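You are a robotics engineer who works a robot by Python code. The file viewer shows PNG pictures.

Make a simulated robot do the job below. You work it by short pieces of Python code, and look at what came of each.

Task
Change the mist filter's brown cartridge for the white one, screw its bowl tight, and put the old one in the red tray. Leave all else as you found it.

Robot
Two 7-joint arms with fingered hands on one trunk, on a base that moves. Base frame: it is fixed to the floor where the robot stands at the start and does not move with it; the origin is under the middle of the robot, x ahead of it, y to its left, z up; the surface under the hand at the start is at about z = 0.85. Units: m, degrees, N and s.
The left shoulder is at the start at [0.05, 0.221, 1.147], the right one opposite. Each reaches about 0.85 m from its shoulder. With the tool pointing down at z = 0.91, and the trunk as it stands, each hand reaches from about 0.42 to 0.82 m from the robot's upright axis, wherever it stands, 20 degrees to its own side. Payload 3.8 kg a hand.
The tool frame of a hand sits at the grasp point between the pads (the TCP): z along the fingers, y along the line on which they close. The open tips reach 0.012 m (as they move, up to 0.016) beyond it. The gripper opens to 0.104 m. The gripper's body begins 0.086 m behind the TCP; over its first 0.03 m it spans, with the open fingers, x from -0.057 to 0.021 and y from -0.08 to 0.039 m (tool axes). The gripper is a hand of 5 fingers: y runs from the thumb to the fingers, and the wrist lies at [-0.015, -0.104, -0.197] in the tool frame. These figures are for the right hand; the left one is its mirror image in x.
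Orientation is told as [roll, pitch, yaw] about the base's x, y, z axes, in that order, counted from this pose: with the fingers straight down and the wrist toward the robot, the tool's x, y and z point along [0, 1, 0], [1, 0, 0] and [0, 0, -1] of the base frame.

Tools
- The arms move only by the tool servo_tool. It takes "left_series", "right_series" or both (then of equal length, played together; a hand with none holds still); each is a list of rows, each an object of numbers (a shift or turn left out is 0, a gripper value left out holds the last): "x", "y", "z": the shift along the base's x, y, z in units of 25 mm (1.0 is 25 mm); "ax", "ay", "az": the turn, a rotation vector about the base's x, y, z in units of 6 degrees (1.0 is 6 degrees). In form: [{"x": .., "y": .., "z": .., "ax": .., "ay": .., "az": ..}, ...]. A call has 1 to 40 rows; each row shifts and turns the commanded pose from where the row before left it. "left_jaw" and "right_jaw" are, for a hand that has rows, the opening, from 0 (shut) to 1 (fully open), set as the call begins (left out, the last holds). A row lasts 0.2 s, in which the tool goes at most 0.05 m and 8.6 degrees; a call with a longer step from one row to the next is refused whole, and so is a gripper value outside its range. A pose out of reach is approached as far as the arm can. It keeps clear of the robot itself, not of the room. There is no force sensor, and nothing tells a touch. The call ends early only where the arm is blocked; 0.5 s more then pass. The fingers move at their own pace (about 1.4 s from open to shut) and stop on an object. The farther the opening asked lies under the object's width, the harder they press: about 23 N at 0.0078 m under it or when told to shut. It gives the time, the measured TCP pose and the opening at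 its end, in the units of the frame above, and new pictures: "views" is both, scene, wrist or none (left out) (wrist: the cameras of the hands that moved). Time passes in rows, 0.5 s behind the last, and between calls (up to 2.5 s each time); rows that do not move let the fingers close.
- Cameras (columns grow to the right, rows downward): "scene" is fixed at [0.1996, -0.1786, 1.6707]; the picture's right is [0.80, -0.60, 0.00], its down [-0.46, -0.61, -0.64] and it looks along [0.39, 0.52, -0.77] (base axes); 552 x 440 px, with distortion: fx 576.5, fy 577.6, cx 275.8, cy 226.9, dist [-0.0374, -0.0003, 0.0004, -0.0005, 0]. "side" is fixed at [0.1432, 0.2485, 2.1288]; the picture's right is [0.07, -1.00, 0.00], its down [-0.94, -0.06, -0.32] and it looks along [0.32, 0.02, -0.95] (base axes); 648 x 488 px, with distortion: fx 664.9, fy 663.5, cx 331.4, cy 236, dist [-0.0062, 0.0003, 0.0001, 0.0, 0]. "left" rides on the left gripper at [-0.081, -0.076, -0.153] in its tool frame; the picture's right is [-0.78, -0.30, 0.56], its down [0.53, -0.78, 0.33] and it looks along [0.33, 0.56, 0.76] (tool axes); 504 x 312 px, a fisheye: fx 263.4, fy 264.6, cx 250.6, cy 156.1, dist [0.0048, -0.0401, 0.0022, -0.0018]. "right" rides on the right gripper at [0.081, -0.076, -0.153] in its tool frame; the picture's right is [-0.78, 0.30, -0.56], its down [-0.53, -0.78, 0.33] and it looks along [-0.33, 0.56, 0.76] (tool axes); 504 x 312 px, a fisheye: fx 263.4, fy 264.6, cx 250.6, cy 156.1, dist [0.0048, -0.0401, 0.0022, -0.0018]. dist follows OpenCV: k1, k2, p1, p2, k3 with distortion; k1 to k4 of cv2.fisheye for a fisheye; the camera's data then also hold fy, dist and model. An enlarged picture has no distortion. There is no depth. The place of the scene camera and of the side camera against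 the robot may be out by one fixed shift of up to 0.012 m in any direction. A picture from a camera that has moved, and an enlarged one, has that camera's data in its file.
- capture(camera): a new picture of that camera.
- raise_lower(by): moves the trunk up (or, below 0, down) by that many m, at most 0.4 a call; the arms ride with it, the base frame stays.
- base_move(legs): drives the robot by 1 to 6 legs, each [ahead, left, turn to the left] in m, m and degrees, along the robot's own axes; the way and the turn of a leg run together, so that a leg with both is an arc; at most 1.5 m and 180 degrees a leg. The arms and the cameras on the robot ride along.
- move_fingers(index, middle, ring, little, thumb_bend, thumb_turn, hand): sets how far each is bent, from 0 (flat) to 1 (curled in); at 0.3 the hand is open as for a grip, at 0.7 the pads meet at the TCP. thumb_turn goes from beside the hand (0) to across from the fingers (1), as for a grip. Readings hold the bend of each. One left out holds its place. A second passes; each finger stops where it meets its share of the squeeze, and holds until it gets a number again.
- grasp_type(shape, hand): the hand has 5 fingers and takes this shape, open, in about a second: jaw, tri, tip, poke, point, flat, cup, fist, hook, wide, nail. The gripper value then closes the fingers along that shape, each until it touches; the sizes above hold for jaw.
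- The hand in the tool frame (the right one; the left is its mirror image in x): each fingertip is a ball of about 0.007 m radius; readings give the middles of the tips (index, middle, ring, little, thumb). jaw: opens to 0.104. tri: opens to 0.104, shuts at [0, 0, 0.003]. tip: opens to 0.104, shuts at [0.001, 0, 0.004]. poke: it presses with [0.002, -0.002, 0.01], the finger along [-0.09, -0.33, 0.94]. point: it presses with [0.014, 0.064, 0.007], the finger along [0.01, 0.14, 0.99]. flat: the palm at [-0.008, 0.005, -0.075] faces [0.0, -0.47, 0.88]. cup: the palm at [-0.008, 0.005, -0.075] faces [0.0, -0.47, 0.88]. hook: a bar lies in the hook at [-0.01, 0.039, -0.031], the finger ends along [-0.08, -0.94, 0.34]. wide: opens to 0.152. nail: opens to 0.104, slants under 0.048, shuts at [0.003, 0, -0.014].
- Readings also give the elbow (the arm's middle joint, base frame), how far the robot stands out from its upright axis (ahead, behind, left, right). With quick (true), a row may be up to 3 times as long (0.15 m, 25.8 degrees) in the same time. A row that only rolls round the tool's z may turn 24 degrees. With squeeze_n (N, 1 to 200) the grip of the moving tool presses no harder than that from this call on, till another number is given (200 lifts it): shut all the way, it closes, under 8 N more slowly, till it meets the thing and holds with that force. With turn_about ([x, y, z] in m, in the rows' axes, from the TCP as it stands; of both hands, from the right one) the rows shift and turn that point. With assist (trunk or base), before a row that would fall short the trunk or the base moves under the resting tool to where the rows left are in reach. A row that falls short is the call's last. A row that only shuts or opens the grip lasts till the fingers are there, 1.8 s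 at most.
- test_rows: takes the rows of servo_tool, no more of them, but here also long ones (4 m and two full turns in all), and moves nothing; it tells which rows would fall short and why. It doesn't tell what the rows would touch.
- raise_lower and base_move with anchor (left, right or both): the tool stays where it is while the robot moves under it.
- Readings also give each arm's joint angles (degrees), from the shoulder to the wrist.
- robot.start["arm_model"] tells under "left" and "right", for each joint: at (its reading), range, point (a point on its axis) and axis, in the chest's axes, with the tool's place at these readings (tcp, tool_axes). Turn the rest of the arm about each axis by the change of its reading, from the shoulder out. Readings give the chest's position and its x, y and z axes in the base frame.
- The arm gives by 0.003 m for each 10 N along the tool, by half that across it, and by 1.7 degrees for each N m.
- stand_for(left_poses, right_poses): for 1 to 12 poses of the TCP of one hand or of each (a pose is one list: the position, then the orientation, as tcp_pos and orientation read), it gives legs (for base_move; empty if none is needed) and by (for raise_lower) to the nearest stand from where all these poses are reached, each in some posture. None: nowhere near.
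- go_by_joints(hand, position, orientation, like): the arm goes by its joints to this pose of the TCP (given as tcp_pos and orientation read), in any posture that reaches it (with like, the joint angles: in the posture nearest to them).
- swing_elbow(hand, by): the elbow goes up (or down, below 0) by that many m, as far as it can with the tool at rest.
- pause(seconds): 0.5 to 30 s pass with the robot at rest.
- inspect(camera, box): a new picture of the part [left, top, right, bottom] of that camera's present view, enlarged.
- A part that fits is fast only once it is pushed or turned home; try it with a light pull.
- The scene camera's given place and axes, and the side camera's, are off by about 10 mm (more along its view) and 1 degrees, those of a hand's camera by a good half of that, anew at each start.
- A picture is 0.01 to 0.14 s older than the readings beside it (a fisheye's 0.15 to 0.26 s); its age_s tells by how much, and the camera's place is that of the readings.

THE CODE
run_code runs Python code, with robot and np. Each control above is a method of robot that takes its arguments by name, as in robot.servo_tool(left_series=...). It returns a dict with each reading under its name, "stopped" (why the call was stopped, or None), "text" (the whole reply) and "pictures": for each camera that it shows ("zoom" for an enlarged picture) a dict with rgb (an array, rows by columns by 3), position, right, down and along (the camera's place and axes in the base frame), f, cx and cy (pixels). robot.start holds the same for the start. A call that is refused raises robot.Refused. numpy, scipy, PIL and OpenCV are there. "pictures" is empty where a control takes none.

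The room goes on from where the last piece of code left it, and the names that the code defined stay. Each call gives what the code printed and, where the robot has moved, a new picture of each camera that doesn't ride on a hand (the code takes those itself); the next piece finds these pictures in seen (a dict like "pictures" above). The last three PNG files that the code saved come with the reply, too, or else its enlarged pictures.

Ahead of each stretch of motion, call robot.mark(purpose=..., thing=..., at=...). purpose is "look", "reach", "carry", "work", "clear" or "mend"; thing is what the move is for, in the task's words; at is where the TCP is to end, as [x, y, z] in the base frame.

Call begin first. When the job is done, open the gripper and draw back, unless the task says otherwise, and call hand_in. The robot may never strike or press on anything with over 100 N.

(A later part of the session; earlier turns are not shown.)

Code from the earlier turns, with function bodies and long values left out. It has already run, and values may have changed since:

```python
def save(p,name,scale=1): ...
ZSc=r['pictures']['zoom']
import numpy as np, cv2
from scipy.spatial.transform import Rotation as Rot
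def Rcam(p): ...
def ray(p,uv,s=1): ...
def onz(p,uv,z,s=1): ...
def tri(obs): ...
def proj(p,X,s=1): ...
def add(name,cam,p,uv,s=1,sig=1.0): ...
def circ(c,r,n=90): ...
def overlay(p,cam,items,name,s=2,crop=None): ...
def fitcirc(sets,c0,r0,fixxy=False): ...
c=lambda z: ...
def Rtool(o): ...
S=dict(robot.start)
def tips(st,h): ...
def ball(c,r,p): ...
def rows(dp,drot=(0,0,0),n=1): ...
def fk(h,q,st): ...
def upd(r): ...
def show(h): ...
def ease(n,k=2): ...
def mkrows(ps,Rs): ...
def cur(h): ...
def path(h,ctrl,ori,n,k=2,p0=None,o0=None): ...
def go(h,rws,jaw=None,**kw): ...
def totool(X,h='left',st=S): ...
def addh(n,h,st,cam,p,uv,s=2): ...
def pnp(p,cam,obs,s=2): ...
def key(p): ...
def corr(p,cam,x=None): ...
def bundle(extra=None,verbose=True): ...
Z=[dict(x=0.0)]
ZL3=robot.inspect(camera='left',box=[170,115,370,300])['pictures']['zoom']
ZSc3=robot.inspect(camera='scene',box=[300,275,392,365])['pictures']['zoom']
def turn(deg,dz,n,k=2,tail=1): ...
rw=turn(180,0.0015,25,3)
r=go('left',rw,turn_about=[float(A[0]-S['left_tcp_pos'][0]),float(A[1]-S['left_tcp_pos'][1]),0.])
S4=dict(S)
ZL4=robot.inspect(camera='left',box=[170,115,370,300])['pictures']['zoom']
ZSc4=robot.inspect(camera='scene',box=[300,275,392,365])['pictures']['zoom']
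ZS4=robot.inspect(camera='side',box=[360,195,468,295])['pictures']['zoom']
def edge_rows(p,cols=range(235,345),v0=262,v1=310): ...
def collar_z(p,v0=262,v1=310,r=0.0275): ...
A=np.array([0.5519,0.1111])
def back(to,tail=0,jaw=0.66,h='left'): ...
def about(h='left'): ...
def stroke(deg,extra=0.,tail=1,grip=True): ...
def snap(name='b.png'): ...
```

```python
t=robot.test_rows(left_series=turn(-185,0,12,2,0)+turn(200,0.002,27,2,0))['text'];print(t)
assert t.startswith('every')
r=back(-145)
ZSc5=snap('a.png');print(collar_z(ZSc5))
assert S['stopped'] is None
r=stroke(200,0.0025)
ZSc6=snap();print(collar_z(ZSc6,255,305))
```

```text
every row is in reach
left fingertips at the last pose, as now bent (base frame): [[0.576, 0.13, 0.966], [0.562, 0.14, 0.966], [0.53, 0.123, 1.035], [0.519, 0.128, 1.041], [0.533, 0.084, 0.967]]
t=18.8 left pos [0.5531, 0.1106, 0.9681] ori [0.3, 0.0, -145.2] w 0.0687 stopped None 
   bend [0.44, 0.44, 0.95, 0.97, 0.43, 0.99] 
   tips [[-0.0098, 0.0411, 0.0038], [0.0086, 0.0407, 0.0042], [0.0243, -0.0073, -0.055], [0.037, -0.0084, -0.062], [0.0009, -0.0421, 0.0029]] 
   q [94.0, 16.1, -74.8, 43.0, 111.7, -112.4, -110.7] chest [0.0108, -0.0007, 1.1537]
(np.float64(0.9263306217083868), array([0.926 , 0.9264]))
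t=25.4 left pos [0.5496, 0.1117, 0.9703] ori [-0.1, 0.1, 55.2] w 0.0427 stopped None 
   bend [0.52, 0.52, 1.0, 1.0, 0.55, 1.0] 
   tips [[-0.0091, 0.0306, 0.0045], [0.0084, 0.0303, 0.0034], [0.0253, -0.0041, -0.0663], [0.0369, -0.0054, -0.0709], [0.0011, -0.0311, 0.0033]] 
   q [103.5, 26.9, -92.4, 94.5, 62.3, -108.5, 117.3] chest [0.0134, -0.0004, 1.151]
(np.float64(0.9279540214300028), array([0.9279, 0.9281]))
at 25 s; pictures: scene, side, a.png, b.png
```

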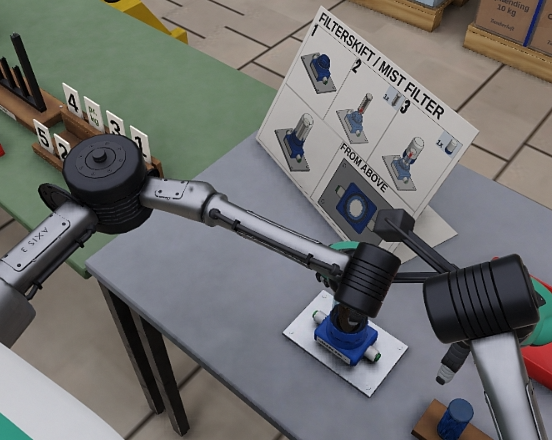

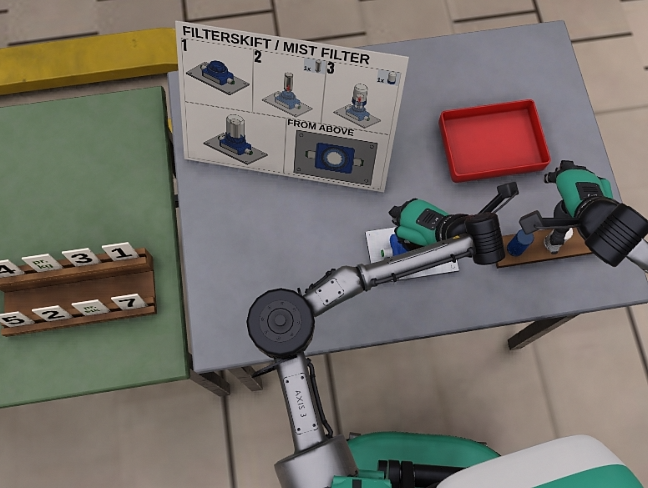

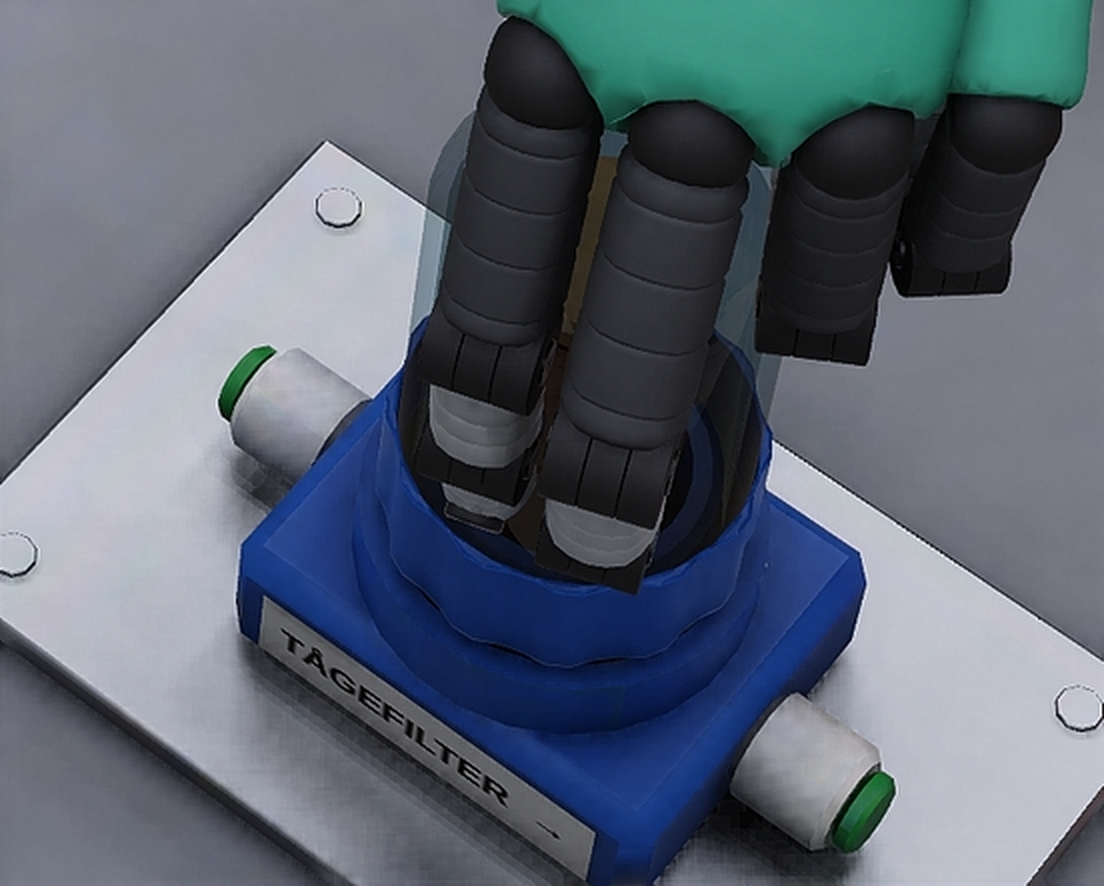

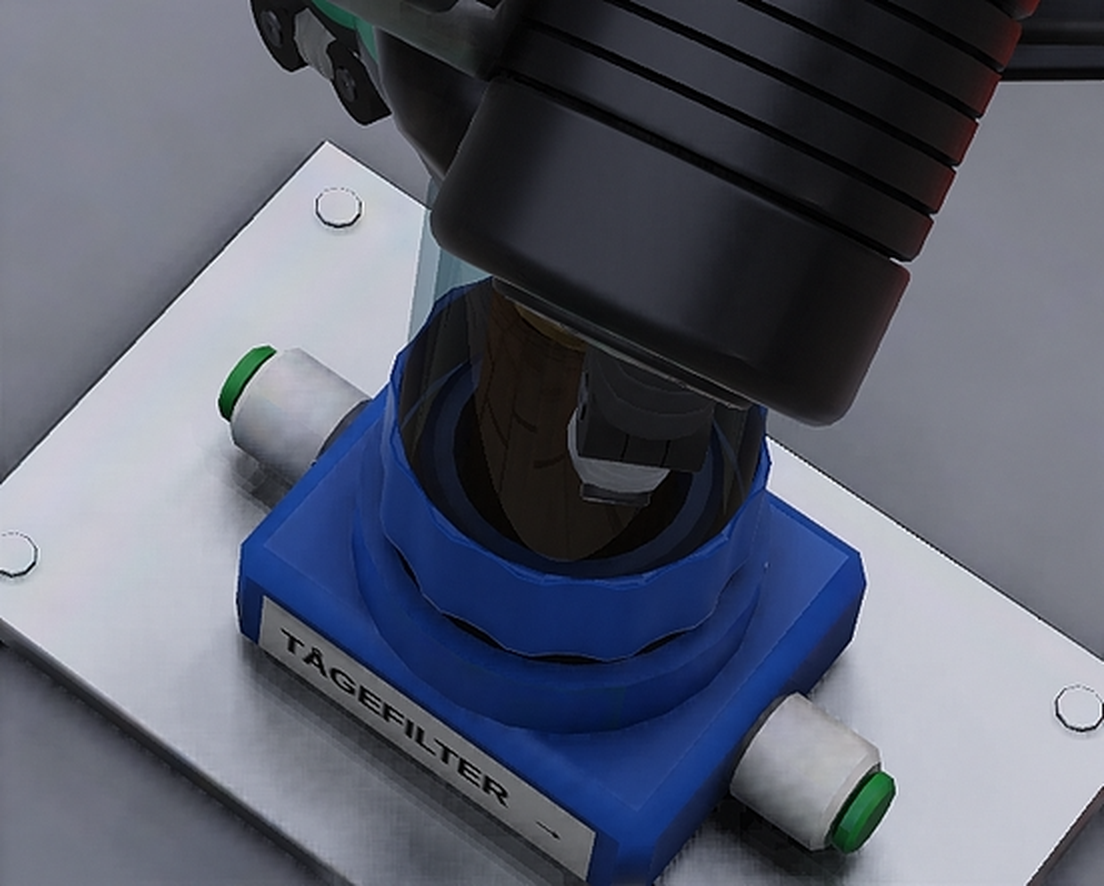

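```python
print([round(collar_z(p,255,310)[0],4) for p in (ZSc,ZSc4,ZSc6)])
def back(to,dz=0.,tail=0,jaw=0.66,h='left'):
    deg=to-S[h+'_orientation'][2];n=int(np.ceil(abs(deg)/21))+2
    rw=turn(deg,0,n,2,0);d=A-cur(h)[0][:2]
    rw[0].update(x=float(d[0]/.025),y=float(d[1]/.025),z=float(dz/.025))
    return go(h,Z+rw+Z*tail,jaw=jaw)
def stroke(deg,extra=0.,tail=1,grip=True):
    n=int(np.ceil(abs(deg)/8.3))+2;rw=turn(deg,0.003*deg/360,n,2,0)
    for q in rw[-4:]: q['z']+=extra/4/.025
    d=np.clip(A-cur('left')[0][:2],-0.001,0.001)*0.5
    return go('left',(Z if grip else [])+rw+Z*tail,jaw=0. if grip else None,turn_about=[float(d[0]),float(d[1]),0.])
r=back(-145,-0.0015)
assert S['stopped'] is None and np.linalg.norm(cur('left')[0][:2]-A)<0.003
r=stroke(200,0.0025)
ZSc7=snap();print(collar_z(ZSc7,250,305))
```

```text
[np.float64(0.9249), np.float64(0.9263), np.float64(0.928)]
t=29.3 left pos [0.5512, 0.1099, 0.9714] ori [0.4, -0.1, -145.5] w 0.071 stopped None 
   bend [0.43, 0.44, 0.95, 0.96, 0.43, 0.99] 
   tips [[-0.0094, 0.042, 0.0036], [0.0079, 0.0417, 0.0053], [0.0251, -0.0073, -0.054], [0.0367, -0.0082, -0.062], [-0.0001, -0.0422, 0.0032]] 
   q [97.0, 16.5, -81.7, 42.6, 117.9, -110.9, -111.9] chest [0.0102, 0.0005, 1.1534]
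t=36.1 left pos [0.5517, 0.112, 0.9733] ori [-0.1, -0.1, 54.6] w 0.0424 stopped None 
   bend [0.53, 0.52, 1.0, 1.0, 0.55, 1.0] 
   tips [[-0.0093, 0.0287, 0.0034], [0.0089, 0.03, 0.0036], [0.0247, -0.0039, -0.0649], [0.0371, -0.0052, -0.0707], [0.0004, -0.0333, 0.0033]] 
   q [109.4, 26.2, -99.0, 94.0, 67.6, -104.1, 118.6] chest [0.012, -0.0006, 1.1506]
(np.float64(0.9296458921283017), array([0.9295, 0.9298]))
at 36 s; pictures: scene, side, b.png
```

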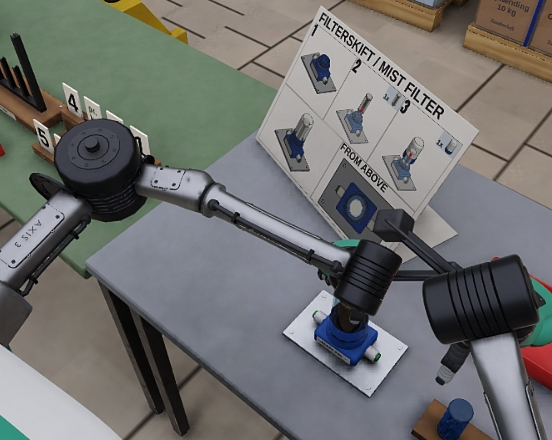

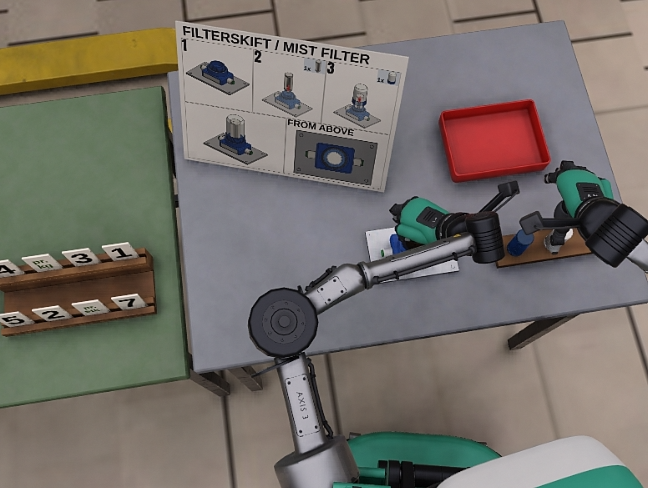

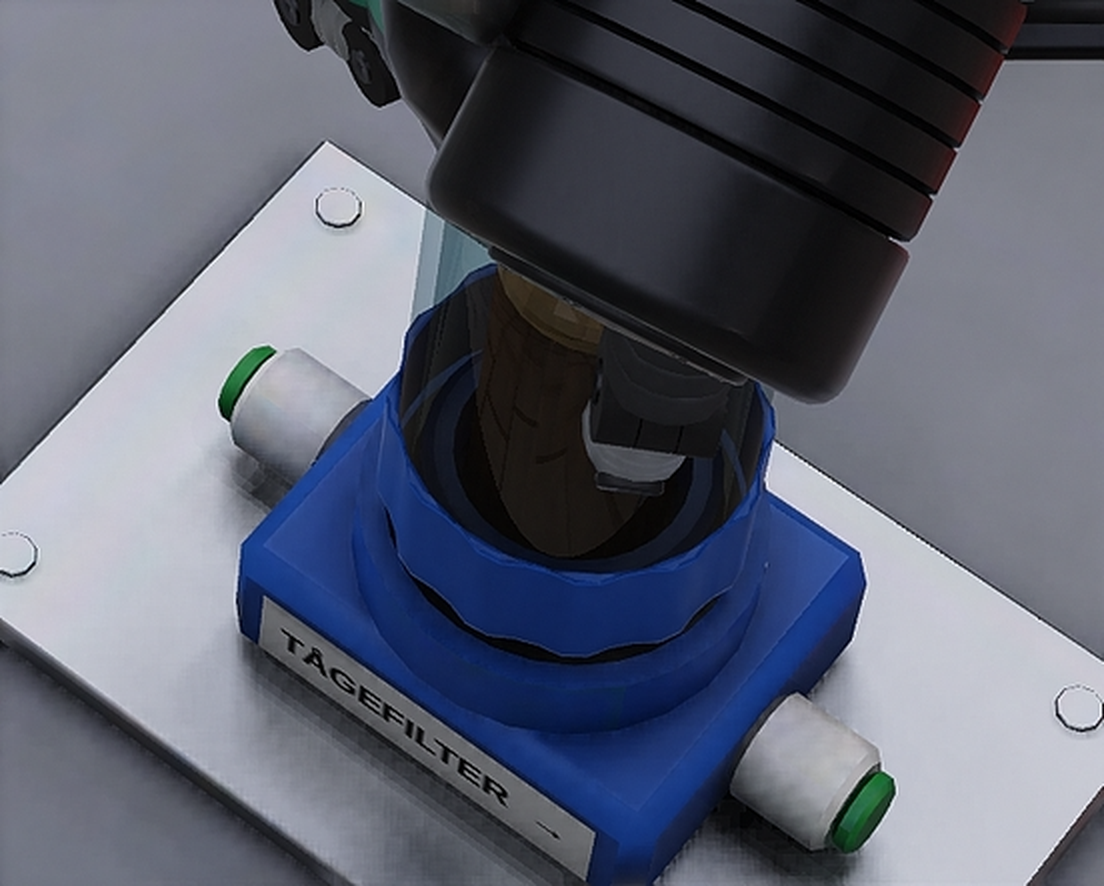

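```python
r=back(-145,-0.0028)
assert S['stopped'] is None and np.linalg.norm(cur('left')[0][:2]-A)<0.003
r=stroke(200,0.0025)
ZSc8=snap();print(collar_z(ZSc8,245,300))
```

```text
t=40.0 left pos [0.5521, 0.1125, 0.9732] ori [0.0, -0.1, -145.1] w 0.0702 stopped None 
   bend [0.43, 0.44, 0.95, 0.96, 0.43, 0.99] 
   tips [[-0.0089, 0.0415, 0.0038], [0.0086, 0.0399, 0.0041], [0.0251, -0.0071, -0.0546], [0.0358, -0.0095, -0.0622], [0.0, -0.042, 0.0032]] 
   q [98.7, 16.2, -85.3, 42.0, 120.8, -110.3, -112.1] chest [0.0115, 0.0002, 1.1517]
t=47.0 left pos [0.5498, 0.1109, 0.9757] ori [-0.2, 0.1, 54.9] w 0.044 stopped None 
   bend [0.51, 0.51, 1.0, 1.0, 0.58, 1.0] 
   tips [[-0.0088, 0.0318, 0.0043], [0.0103, 0.0305, 0.0039], [0.0244, -0.0041, -0.0658], [0.0366, -0.0061, -0.0702], [0.0018, -0.0313, 0.0039]] 
   q [109.9, 25.8, -100.1, 93.7, 68.5, -103.5, 119.1] chest [0.0106, 0.0007, 1.1521]
(np.float64(0.9313524176783239), array([0.9312, 0.9315]))
at 47 s; pictures: scene, side, b.png
```

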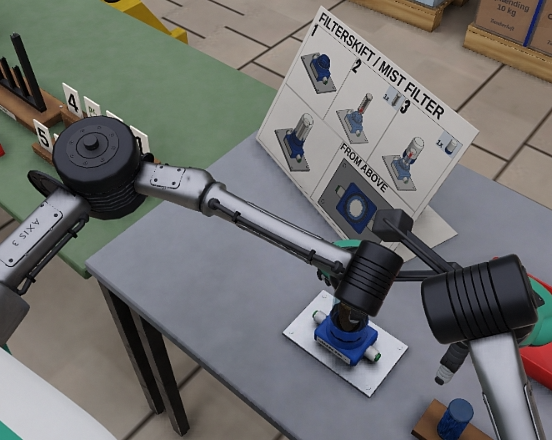

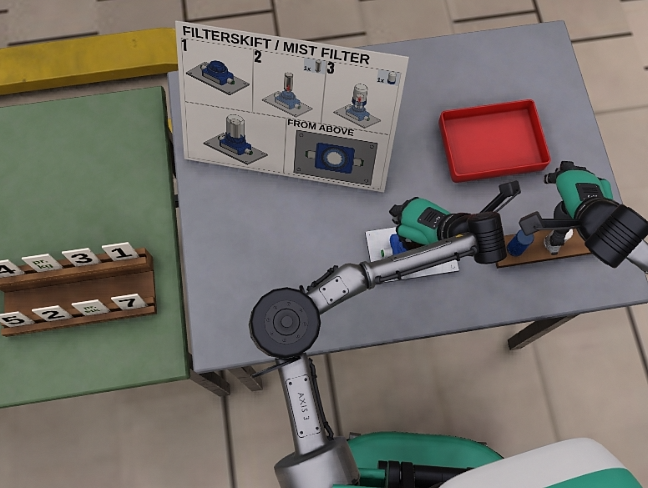

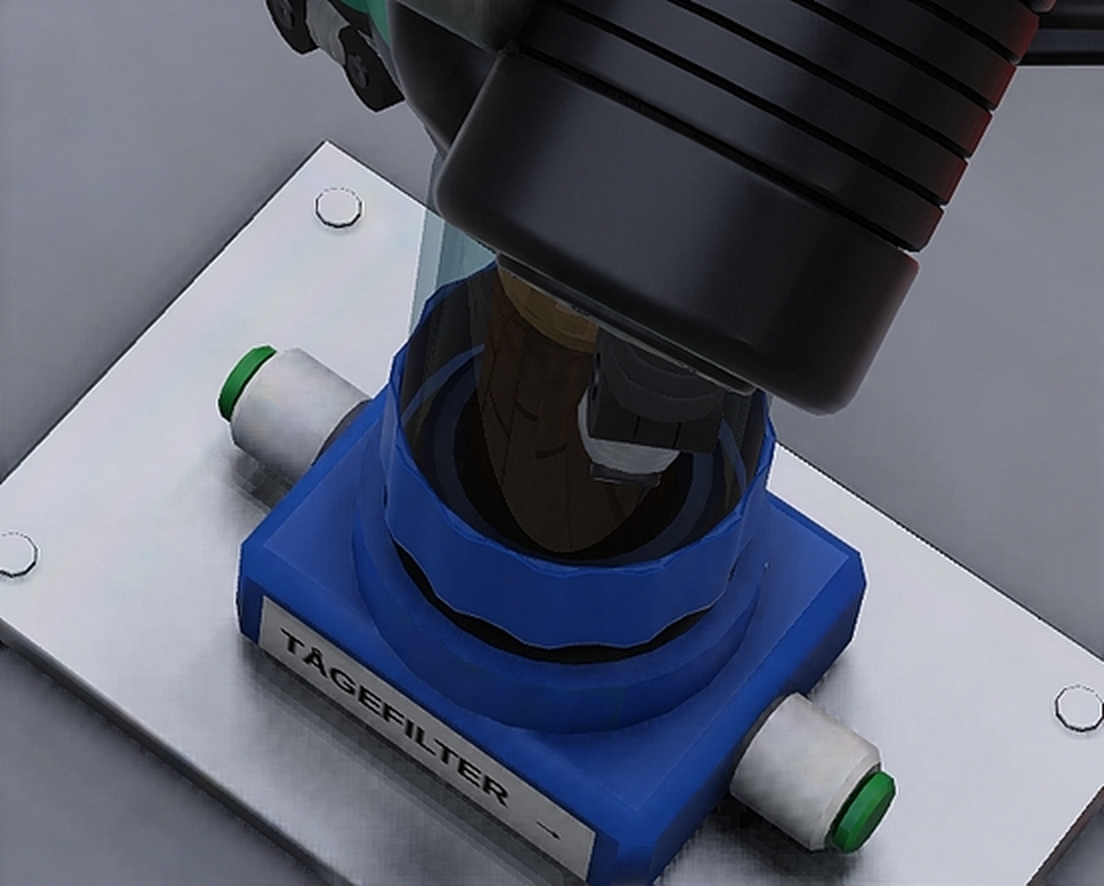

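```python
r=back(-145,-0.0025)
assert S['stopped'] is None and np.linalg.norm(cur('left')[0][:2]-A)<0.003
r=stroke(200,0.0025)
ZSc9=snap();print(collar_z(ZSc9,235,300))
```

```text
t=51.4 left pos [0.5552, 0.1109, 0.9762] ori [0.1, -0.2, -144.6] w 0.0686 stopped None 
   bend [0.43, 0.43, 0.95, 0.96, 0.44, 0.99] 
   tips [[-0.0088, 0.0406, 0.0034], [0.0092, 0.0413, 0.0049], [0.0252, -0.0075, -0.0557], [0.0368, -0.0085, -0.0621], [0.0, -0.0423, 0.0029]] 
   q [98.8, 15.8, -84.8, 41.2, 120.5, -110.5, -111.9] chest [0.0117, 0.0002, 1.152]
Traceback (most recent call last):
  File "code26", line 2, in <module>
    assert S['stopped'] is None and np.linalg.norm(cur('left')[0][:2]-A)<0.003
           ^^^^^^^^^^^^^^^^^^^^^^^^^^^^^^^^^^^^^^^^^^^^^^^^^^^^^^^^^^^^^^^^^^^
AssertionError
at 51 s; pictures: scene, side
```

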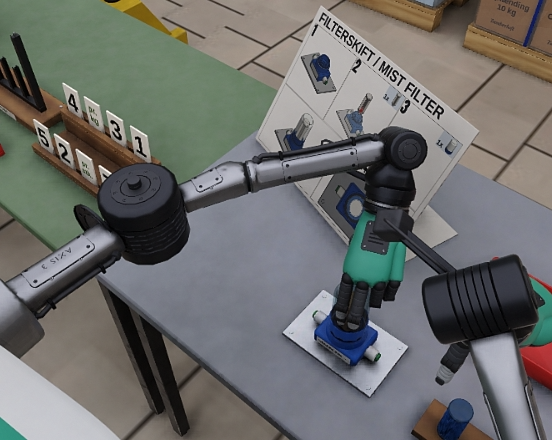

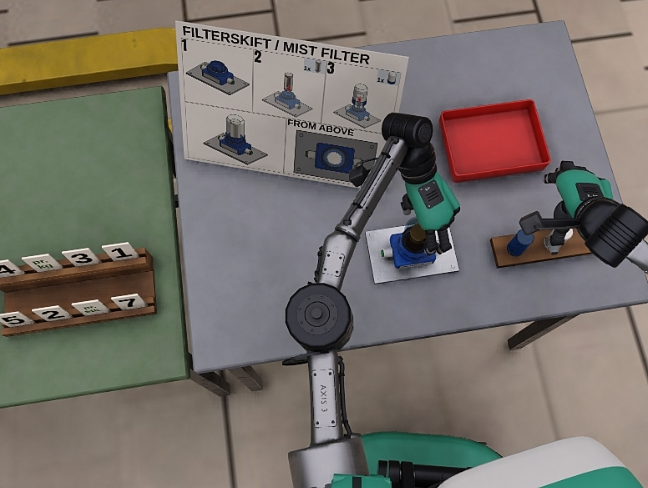

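```python
def stroke(deg,extra=0.,tail=1,grip=True):
    n=int(np.ceil(abs(deg)/8.3))+2;rw=turn(deg,0.003*deg/360,n,2,0)
    for q in rw[-4:]: q['z']+=extra/4/.025
    return go('left',(Z if grip else [])+rw+Z*tail,jaw=0. if grip else None)
def back(to,dz=0.,dxy=(0,0),tail=0,jaw=0.66,h='left'):
    deg=to-S[h+'_orientation'][2];n=int(np.ceil(abs(deg)/21))+2
    rw=turn(deg,0,n,2,0)
    rw[0].update(x=float(dxy[0]/.025),y=float(dxy[1]/.025),z=float(dz/.025))
    return go(h,Z+rw+Z*tail,jaw=jaw)
r=go('left',rows([-0.0029,0.0005,-0.001]),jaw=0.6)
r=stroke(200,0.0025)
ZSc9=snap();print(collar_z(ZSc9,235,300))
```

```text
t=52.1 left pos [0.5524, 0.1118, 0.9735] ori [0.0, -0.2, -144.6] w 0.0605 stopped None 
   bend [0.46, 0.46, 0.95, 0.96, 0.48, 1.0] 
   tips [[-0.009, 0.0376, 0.0046], [0.0084, 0.038, 0.0042], [0.0252, -0.0075, -0.0557], [0.0368, -0.0085, -0.0621], [0.0002, -0.0362, 0.0023]] 
   q [98.5, 16.9, -84.6, 43.2, 120.6, -110.0, -111.1] chest [0.0116, 0.0004, 1.152]
t=58.6 left pos [0.5508, 0.1119, 0.9761] ori [0.2, -0.1, 55.2] w 0.0431 stopped None 
   bend [0.52, 0.52, 1.0, 1.0, 0.58, 1.0] 
   tips [[-0.009, 0.0302, 0.0044], [0.0099, 0.0294, 0.0036], [0.0251, -0.0053, -0.0671], [0.0371, -0.0057, -0.0707], [0.0003, -0.0326, 0.0027]] 
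   q [112.9, 25.2, -102.9, 93.6, 71.1, -102.3, 119.7] chest [0.0115, 0.0003, 1.1496]
(np.float64(0.933070672020676), array([0.9329, 0.9332]))
at 59 s; pictures: scene, side, b.png
```

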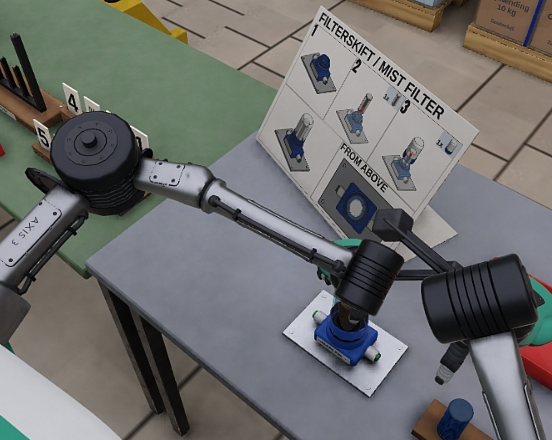

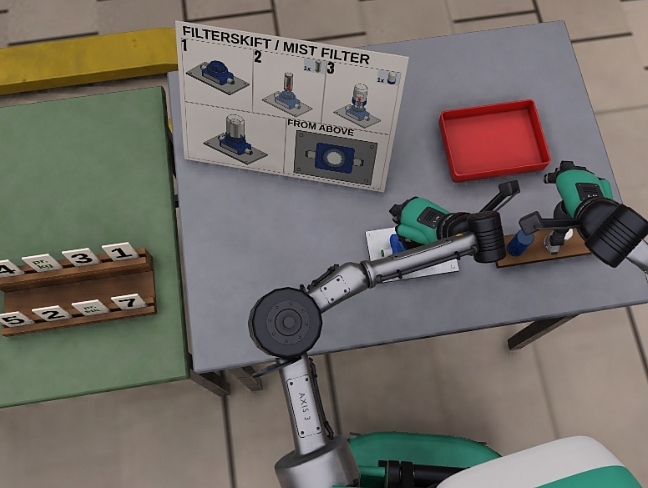

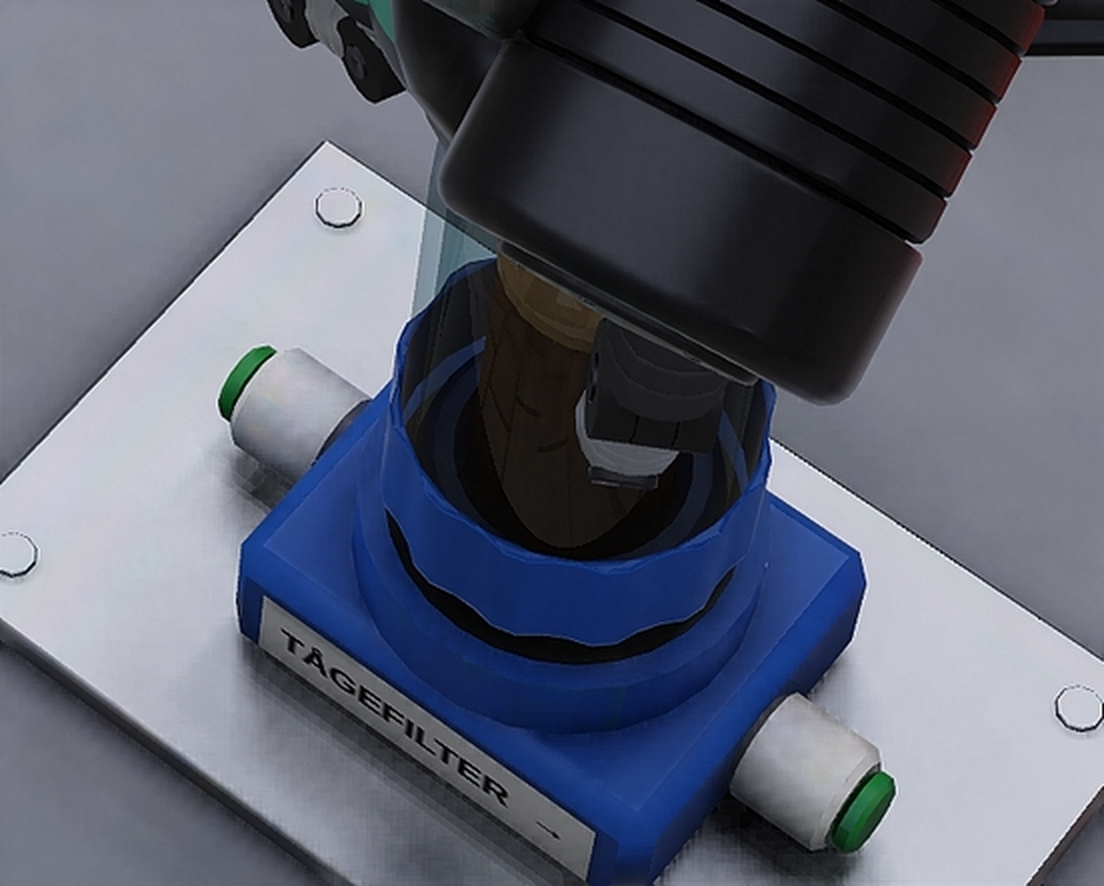

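```python
r=back(-145,-0.0025)
assert S['stopped'] is None and np.linalg.norm(cur('left')[0][:2]-A)<0.003
r=stroke(200,0.0025)
ZSc10=snap();print(collar_z(ZSc10,230,300))
ZL10=robot.inspect(camera='left',box=[170,115,370,300])['pictures']['zoom'];save(ZL10,'a.png',2)
```

```text
t=62.5 left pos [0.5531, 0.1119, 0.9768] ori [0.2, -0.2, -145.0] w 0.0689 stopped None 
   bend [0.43, 0.43, 0.95, 0.96, 0.44, 0.99] 
   tips [[-0.0094, 0.0418, 0.0036], [0.0083, 0.0409, 0.0038], [0.0241, -0.0077, -0.055], [0.0361, -0.0095, -0.0616], [0.0002, -0.0421, 0.0035]] 
   q [98.6, 16.3, -85.2, 41.9, 121.0, -110.2, -112.2] chest [0.0108, 0.0, 1.1539]
t=69.3 left pos [0.5521, 0.1113, 0.9796] ori [0.2, 0.1, 54.8] w 0.0437 stopped None 
   bend [0.52, 0.52, 1.0, 1.0, 0.55, 1.0] 
   tips [[-0.0091, 0.0314, 0.0039], [0.0084, 0.0308, 0.004], [0.0251, -0.0037, -0.0654], [0.0365, -0.0063, -0.0714], [0.0014, -0.0315, 0.0024]] 
   q [114.5, 25.1, -104.4, 93.5, 72.7, -101.0, 119.6] chest [0.0117, -0.0013, 1.1506]
(np.float64(0.9346885217651435), array([0.9346, 0.9348]))
at 69 s; pictures: scene, side, b.png, a.png
```

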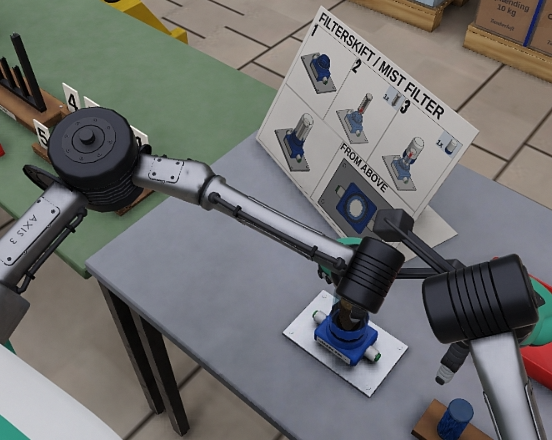

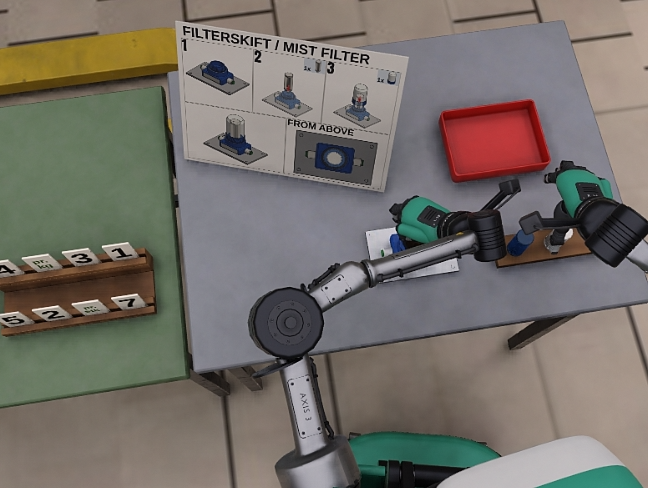

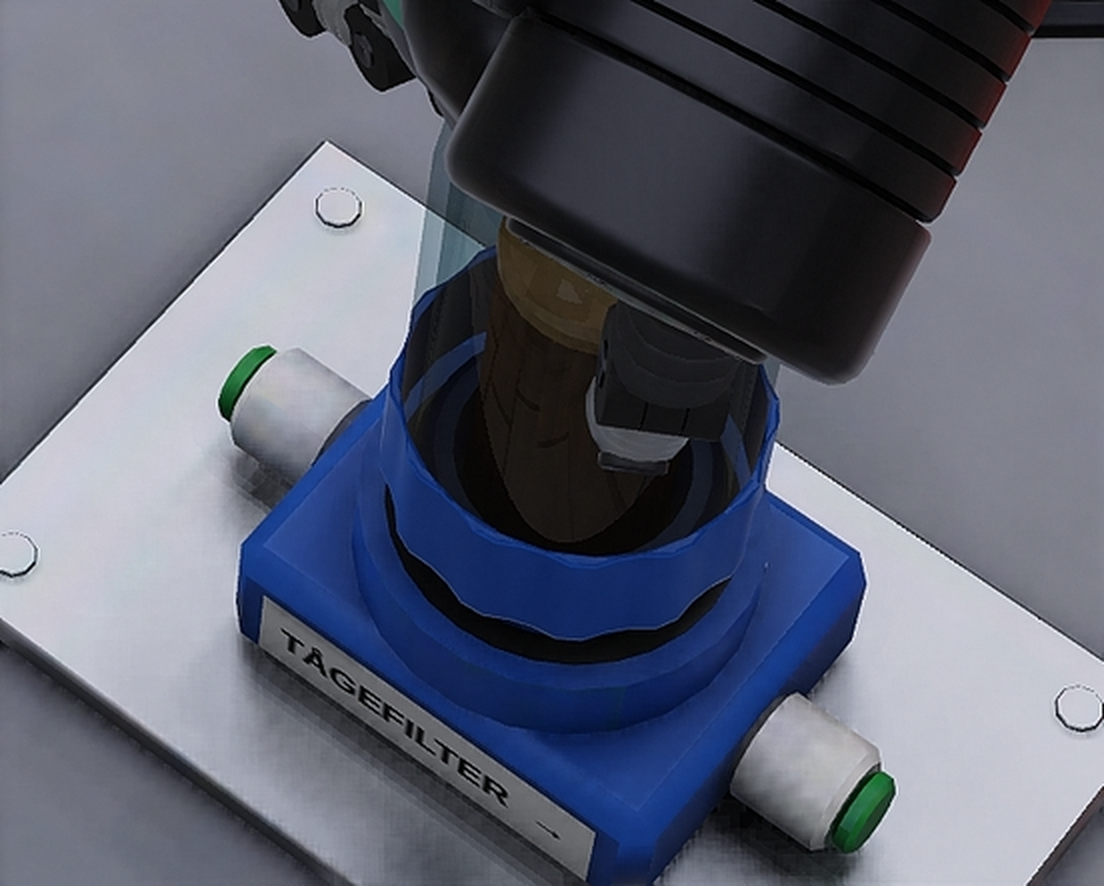

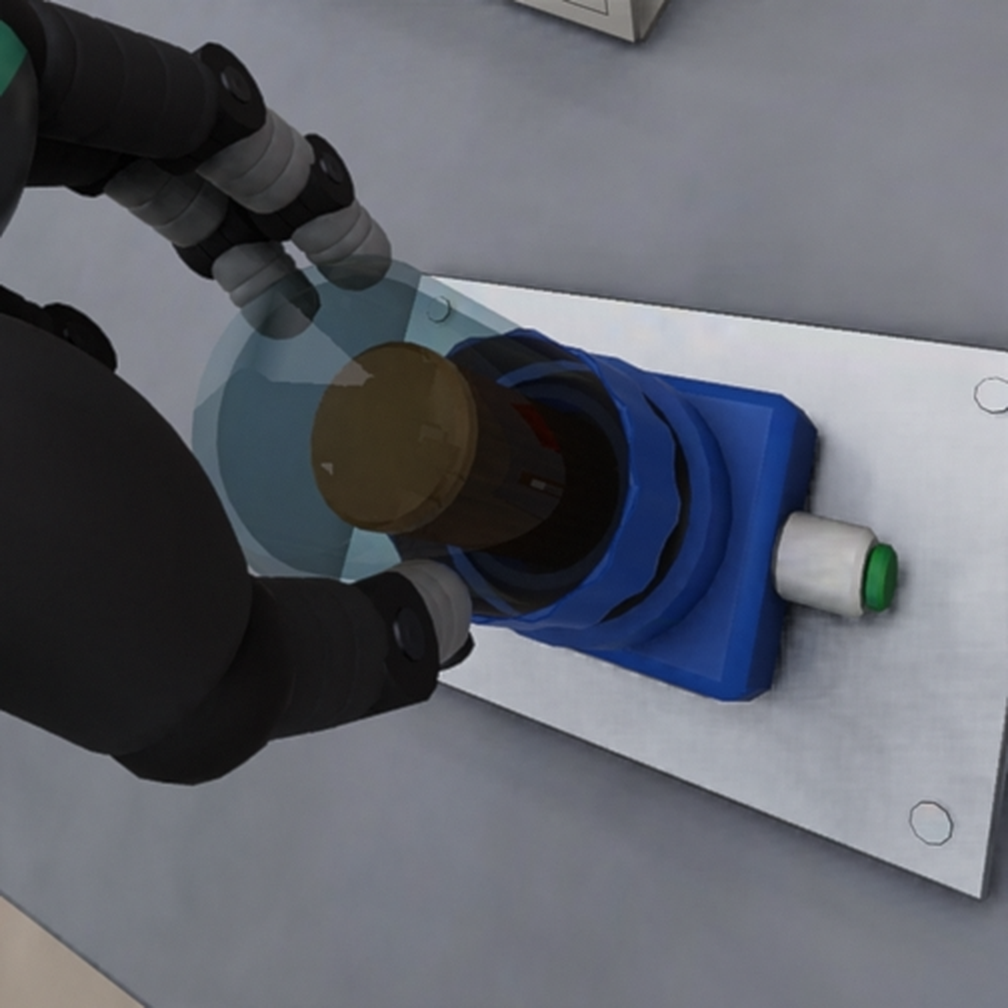

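```python
r=back(-145,-0.0025,(-0.0004,-0.0003))
assert S['stopped'] is None and np.linalg.norm(cur('left')[0][:2]-A)<0.003
r=stroke(200,0.0025)
ZSc11=snap();print(collar_z(ZSc11,225,300))
ZL11=robot.inspect(camera='left',box=[170,115,370,300])['pictures']['zoom'];save(ZL11,'a.png',2)
```

```text
t=73.2 left pos [0.5519, 0.1118, 0.9785] ori [0.3, -0.2, -144.8] w 0.0696 stopped None 
   bend [0.43, 0.43, 0.95, 0.96, 0.43, 0.99] 
   tips [[-0.0081, 0.0411, 0.0036], [0.009, 0.0417, 0.0037], [0.025, -0.0074, -0.0551], [0.0359, -0.0077, -0.0621], [-0.0002, -0.042, 0.0029]] 
   q [99.7, 16.9, -87.1, 43.0, 123.0, -109.5, -111.7] chest [0.0119, -0.0003, 1.154]
t=80.5 left pos [0.5522, 0.1116, 0.9823] ori [-0.1, 0.2, 55.2] w 0.0435 stopped None 
   bend [0.52, 0.52, 1.0, 1.0, 0.55, 1.0] 
   tips [[-0.009, 0.031, 0.0045], [0.0082, 0.0297, 0.0042], [0.0255, -0.0041, -0.066], [0.0369, -0.006, -0.0705], [0.001, -0.0331, 0.0038]] 
   q [115.4, 24.7, -105.8, 93.2, 73.7, -100.0, 120.0] chest [0.0097, -0.0008, 1.1529]
(np.float64(0.9402857665704457), array([0.9398, 0.9409]))
at 80 s; pictures: scene, side, b.png, a.png
```

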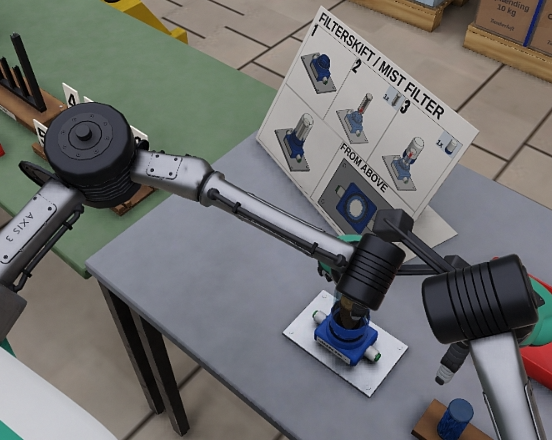

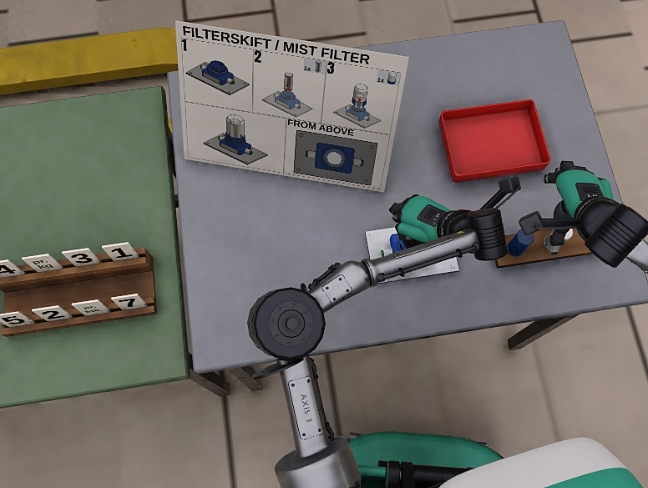

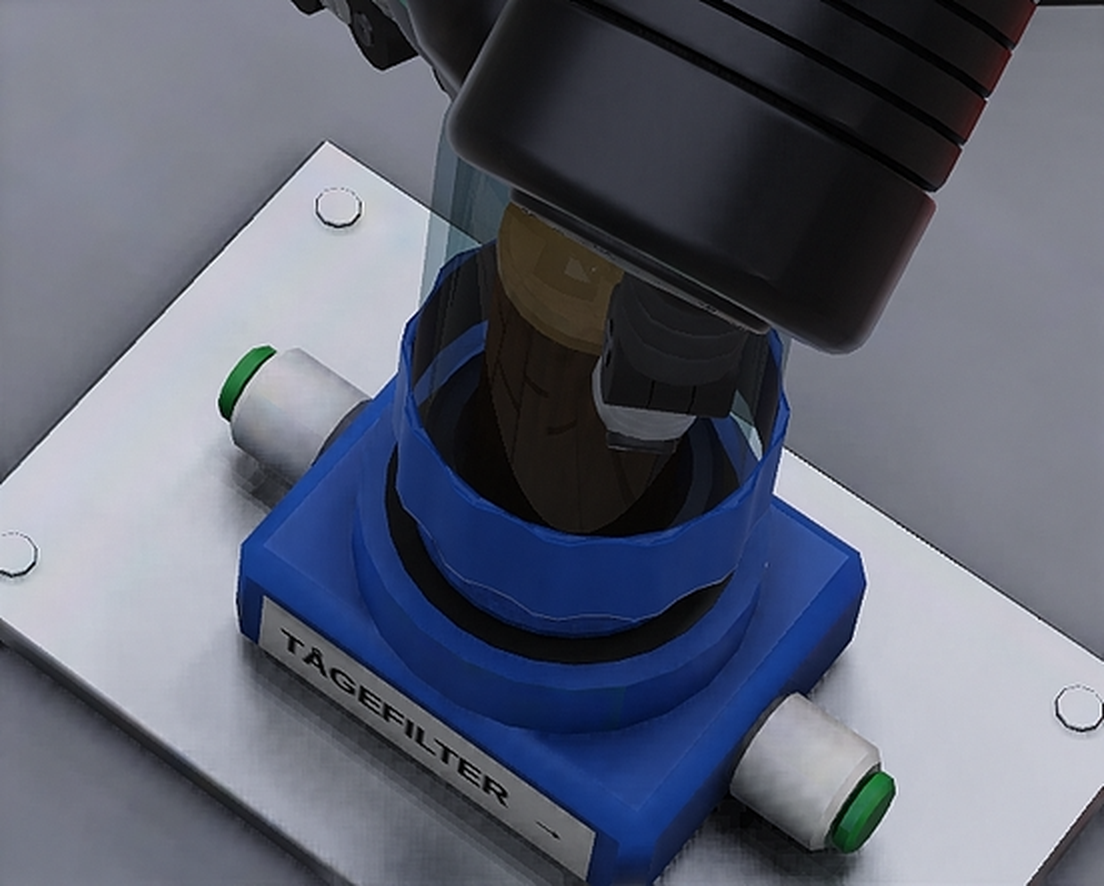

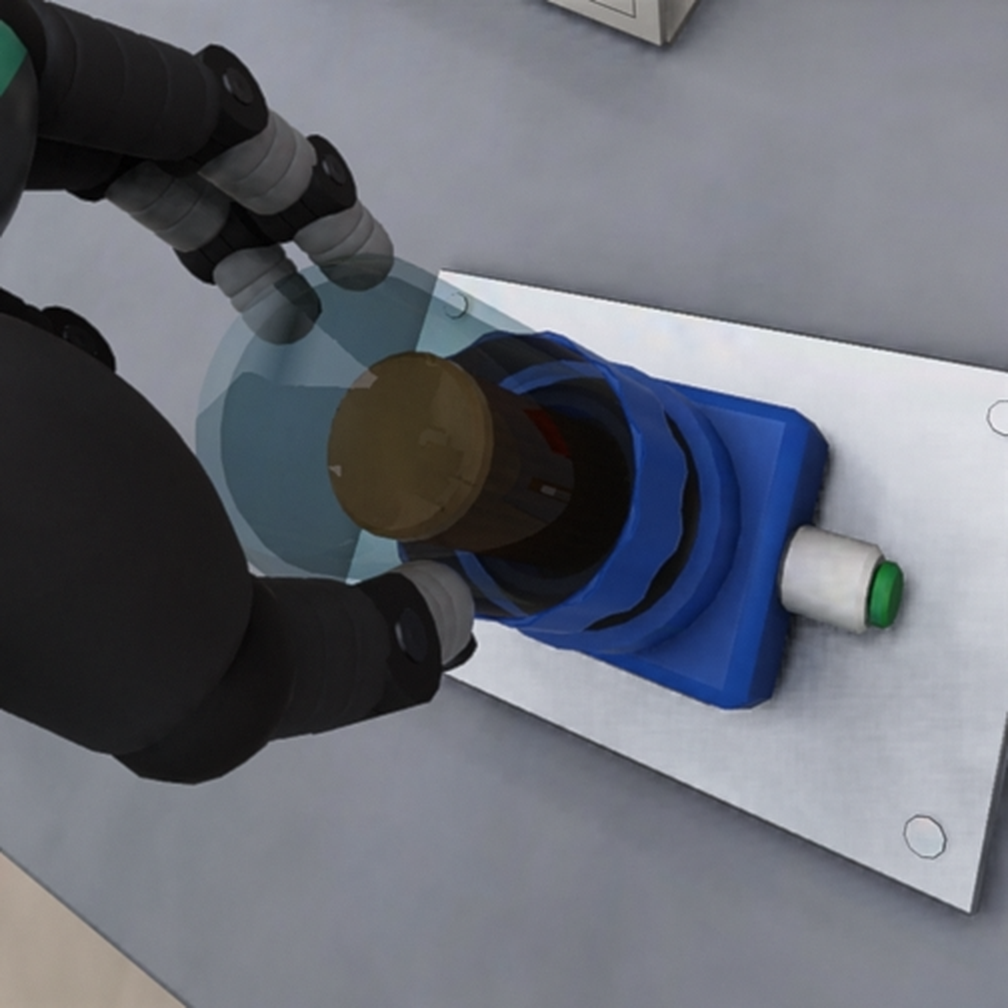

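```python
S11=dict(S)
p0,o0=cur('left')
# straight up first, then an arc to the left
zs_=[0.004,0.012,0.024,0.040,0.058,0.075]
ps=[p0]+[p0+[0,0,z] for z in zs_]
PARK=np.array([0.50,0.32,1.075])
from math import comb
def bez(Pp,u): 
    m=len(Pp)-1;return sum(comb(m,i)*u**i*(1-u)**(m-i)*np.array(Pp[i]) for i in range(m+1))
for u in [0.09,0.2,0.33,0.47,0.61,0.74,0.85,0.93,0.98,1.0]: ps.append(bez([ps[6],ps[6]+[0,0,0.04],[0.53,0.2,1.085],PARK],u))
yaws=[55,55,51,44,36,28,20,13,7,3,1,0,0,0,0,0,0]
Rs=[Rot.from_euler('z',y,degrees=True) for y in yaws]
LIFT=mkrows(np.array(ps),Rs);print(np.array(ps),np.linalg.norm(np.diff(ps,axis=0),axis=1).max())
t=robot.test_rows(left_series=LIFT)['text'];print(t);assert t.startswith('every')
robot.mark(purpose='carry',thing="the mist filter's bowl",at=PARK.tolist())
r=go('left',LIFT+Z*2);S12=dict(S)
ZSc12=snap('b.png')
ZL12=robot.inspect(camera='left',box=[170,115,370,300])['pictures']['zoom'];save(ZL12,'a.png',2)
ZL12f=robot.inspect(camera='left',box=[380,40,500,170])['pictures']['zoom'];save(ZL12f,'c.png',2)
```

```text
[[0.5522 0.1116 0.9823]
 [0.5522 0.1116 0.9863]
 [0.5522 0.1116 0.9943]
 [0.5522 0.1116 1.0063]
 [0.5522 0.1116 1.0223]
 [0.5522 0.1116 1.0403]
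 [0.5522 0.1116 1.0573]
 [0.5517 0.1137 1.0669]
 [0.5497 0.1218 1.0755]
 [0.5455 0.1384 1.0818]
 [0.539  0.1643 1.0847]
 [0.5307 0.1974 1.0845]
 [0.5216 0.2338 1.0823]
 [0.5129 0.2683 1.0795]
 [0.5062 0.2953 1.0771]
 [0.5018 0.3128 1.0756]
 [0.5    0.32   1.075 ]] 0.0376079829511996
every row is in reach
left fingertips at the last pose, as now bent (base frame): [[0.531, 0.311, 1.072], [0.53, 0.329, 1.072], [0.496, 0.344, 1.143], [0.494, 0.356, 1.148], [0.467, 0.32, 1.074]]
t=84.2 left pos [0.4995, 0.3202, 1.0753] ori [0.0, 0.1, 0.1] w 0.0425 stopped None 
   bend [0.52, 0.53, 1.0, 1.0, 0.55, 1.0] 
   tips [[-0.009, 0.031, 0.0045], [0.0088, 0.0284, 0.0042], [0.0255, -0.0041, -0.066], [0.0369, -0.006, -0.0705], [-0.001, -0.0319, 0.0029]] 
   q [122.5, 79.3, -94.9, 115.1, 80.4, -75.6, 37.4] chest [0.0105, -0.0001, 1.1538]
at 84 s; pictures: scene, side, b.png, a.png, c.png
```

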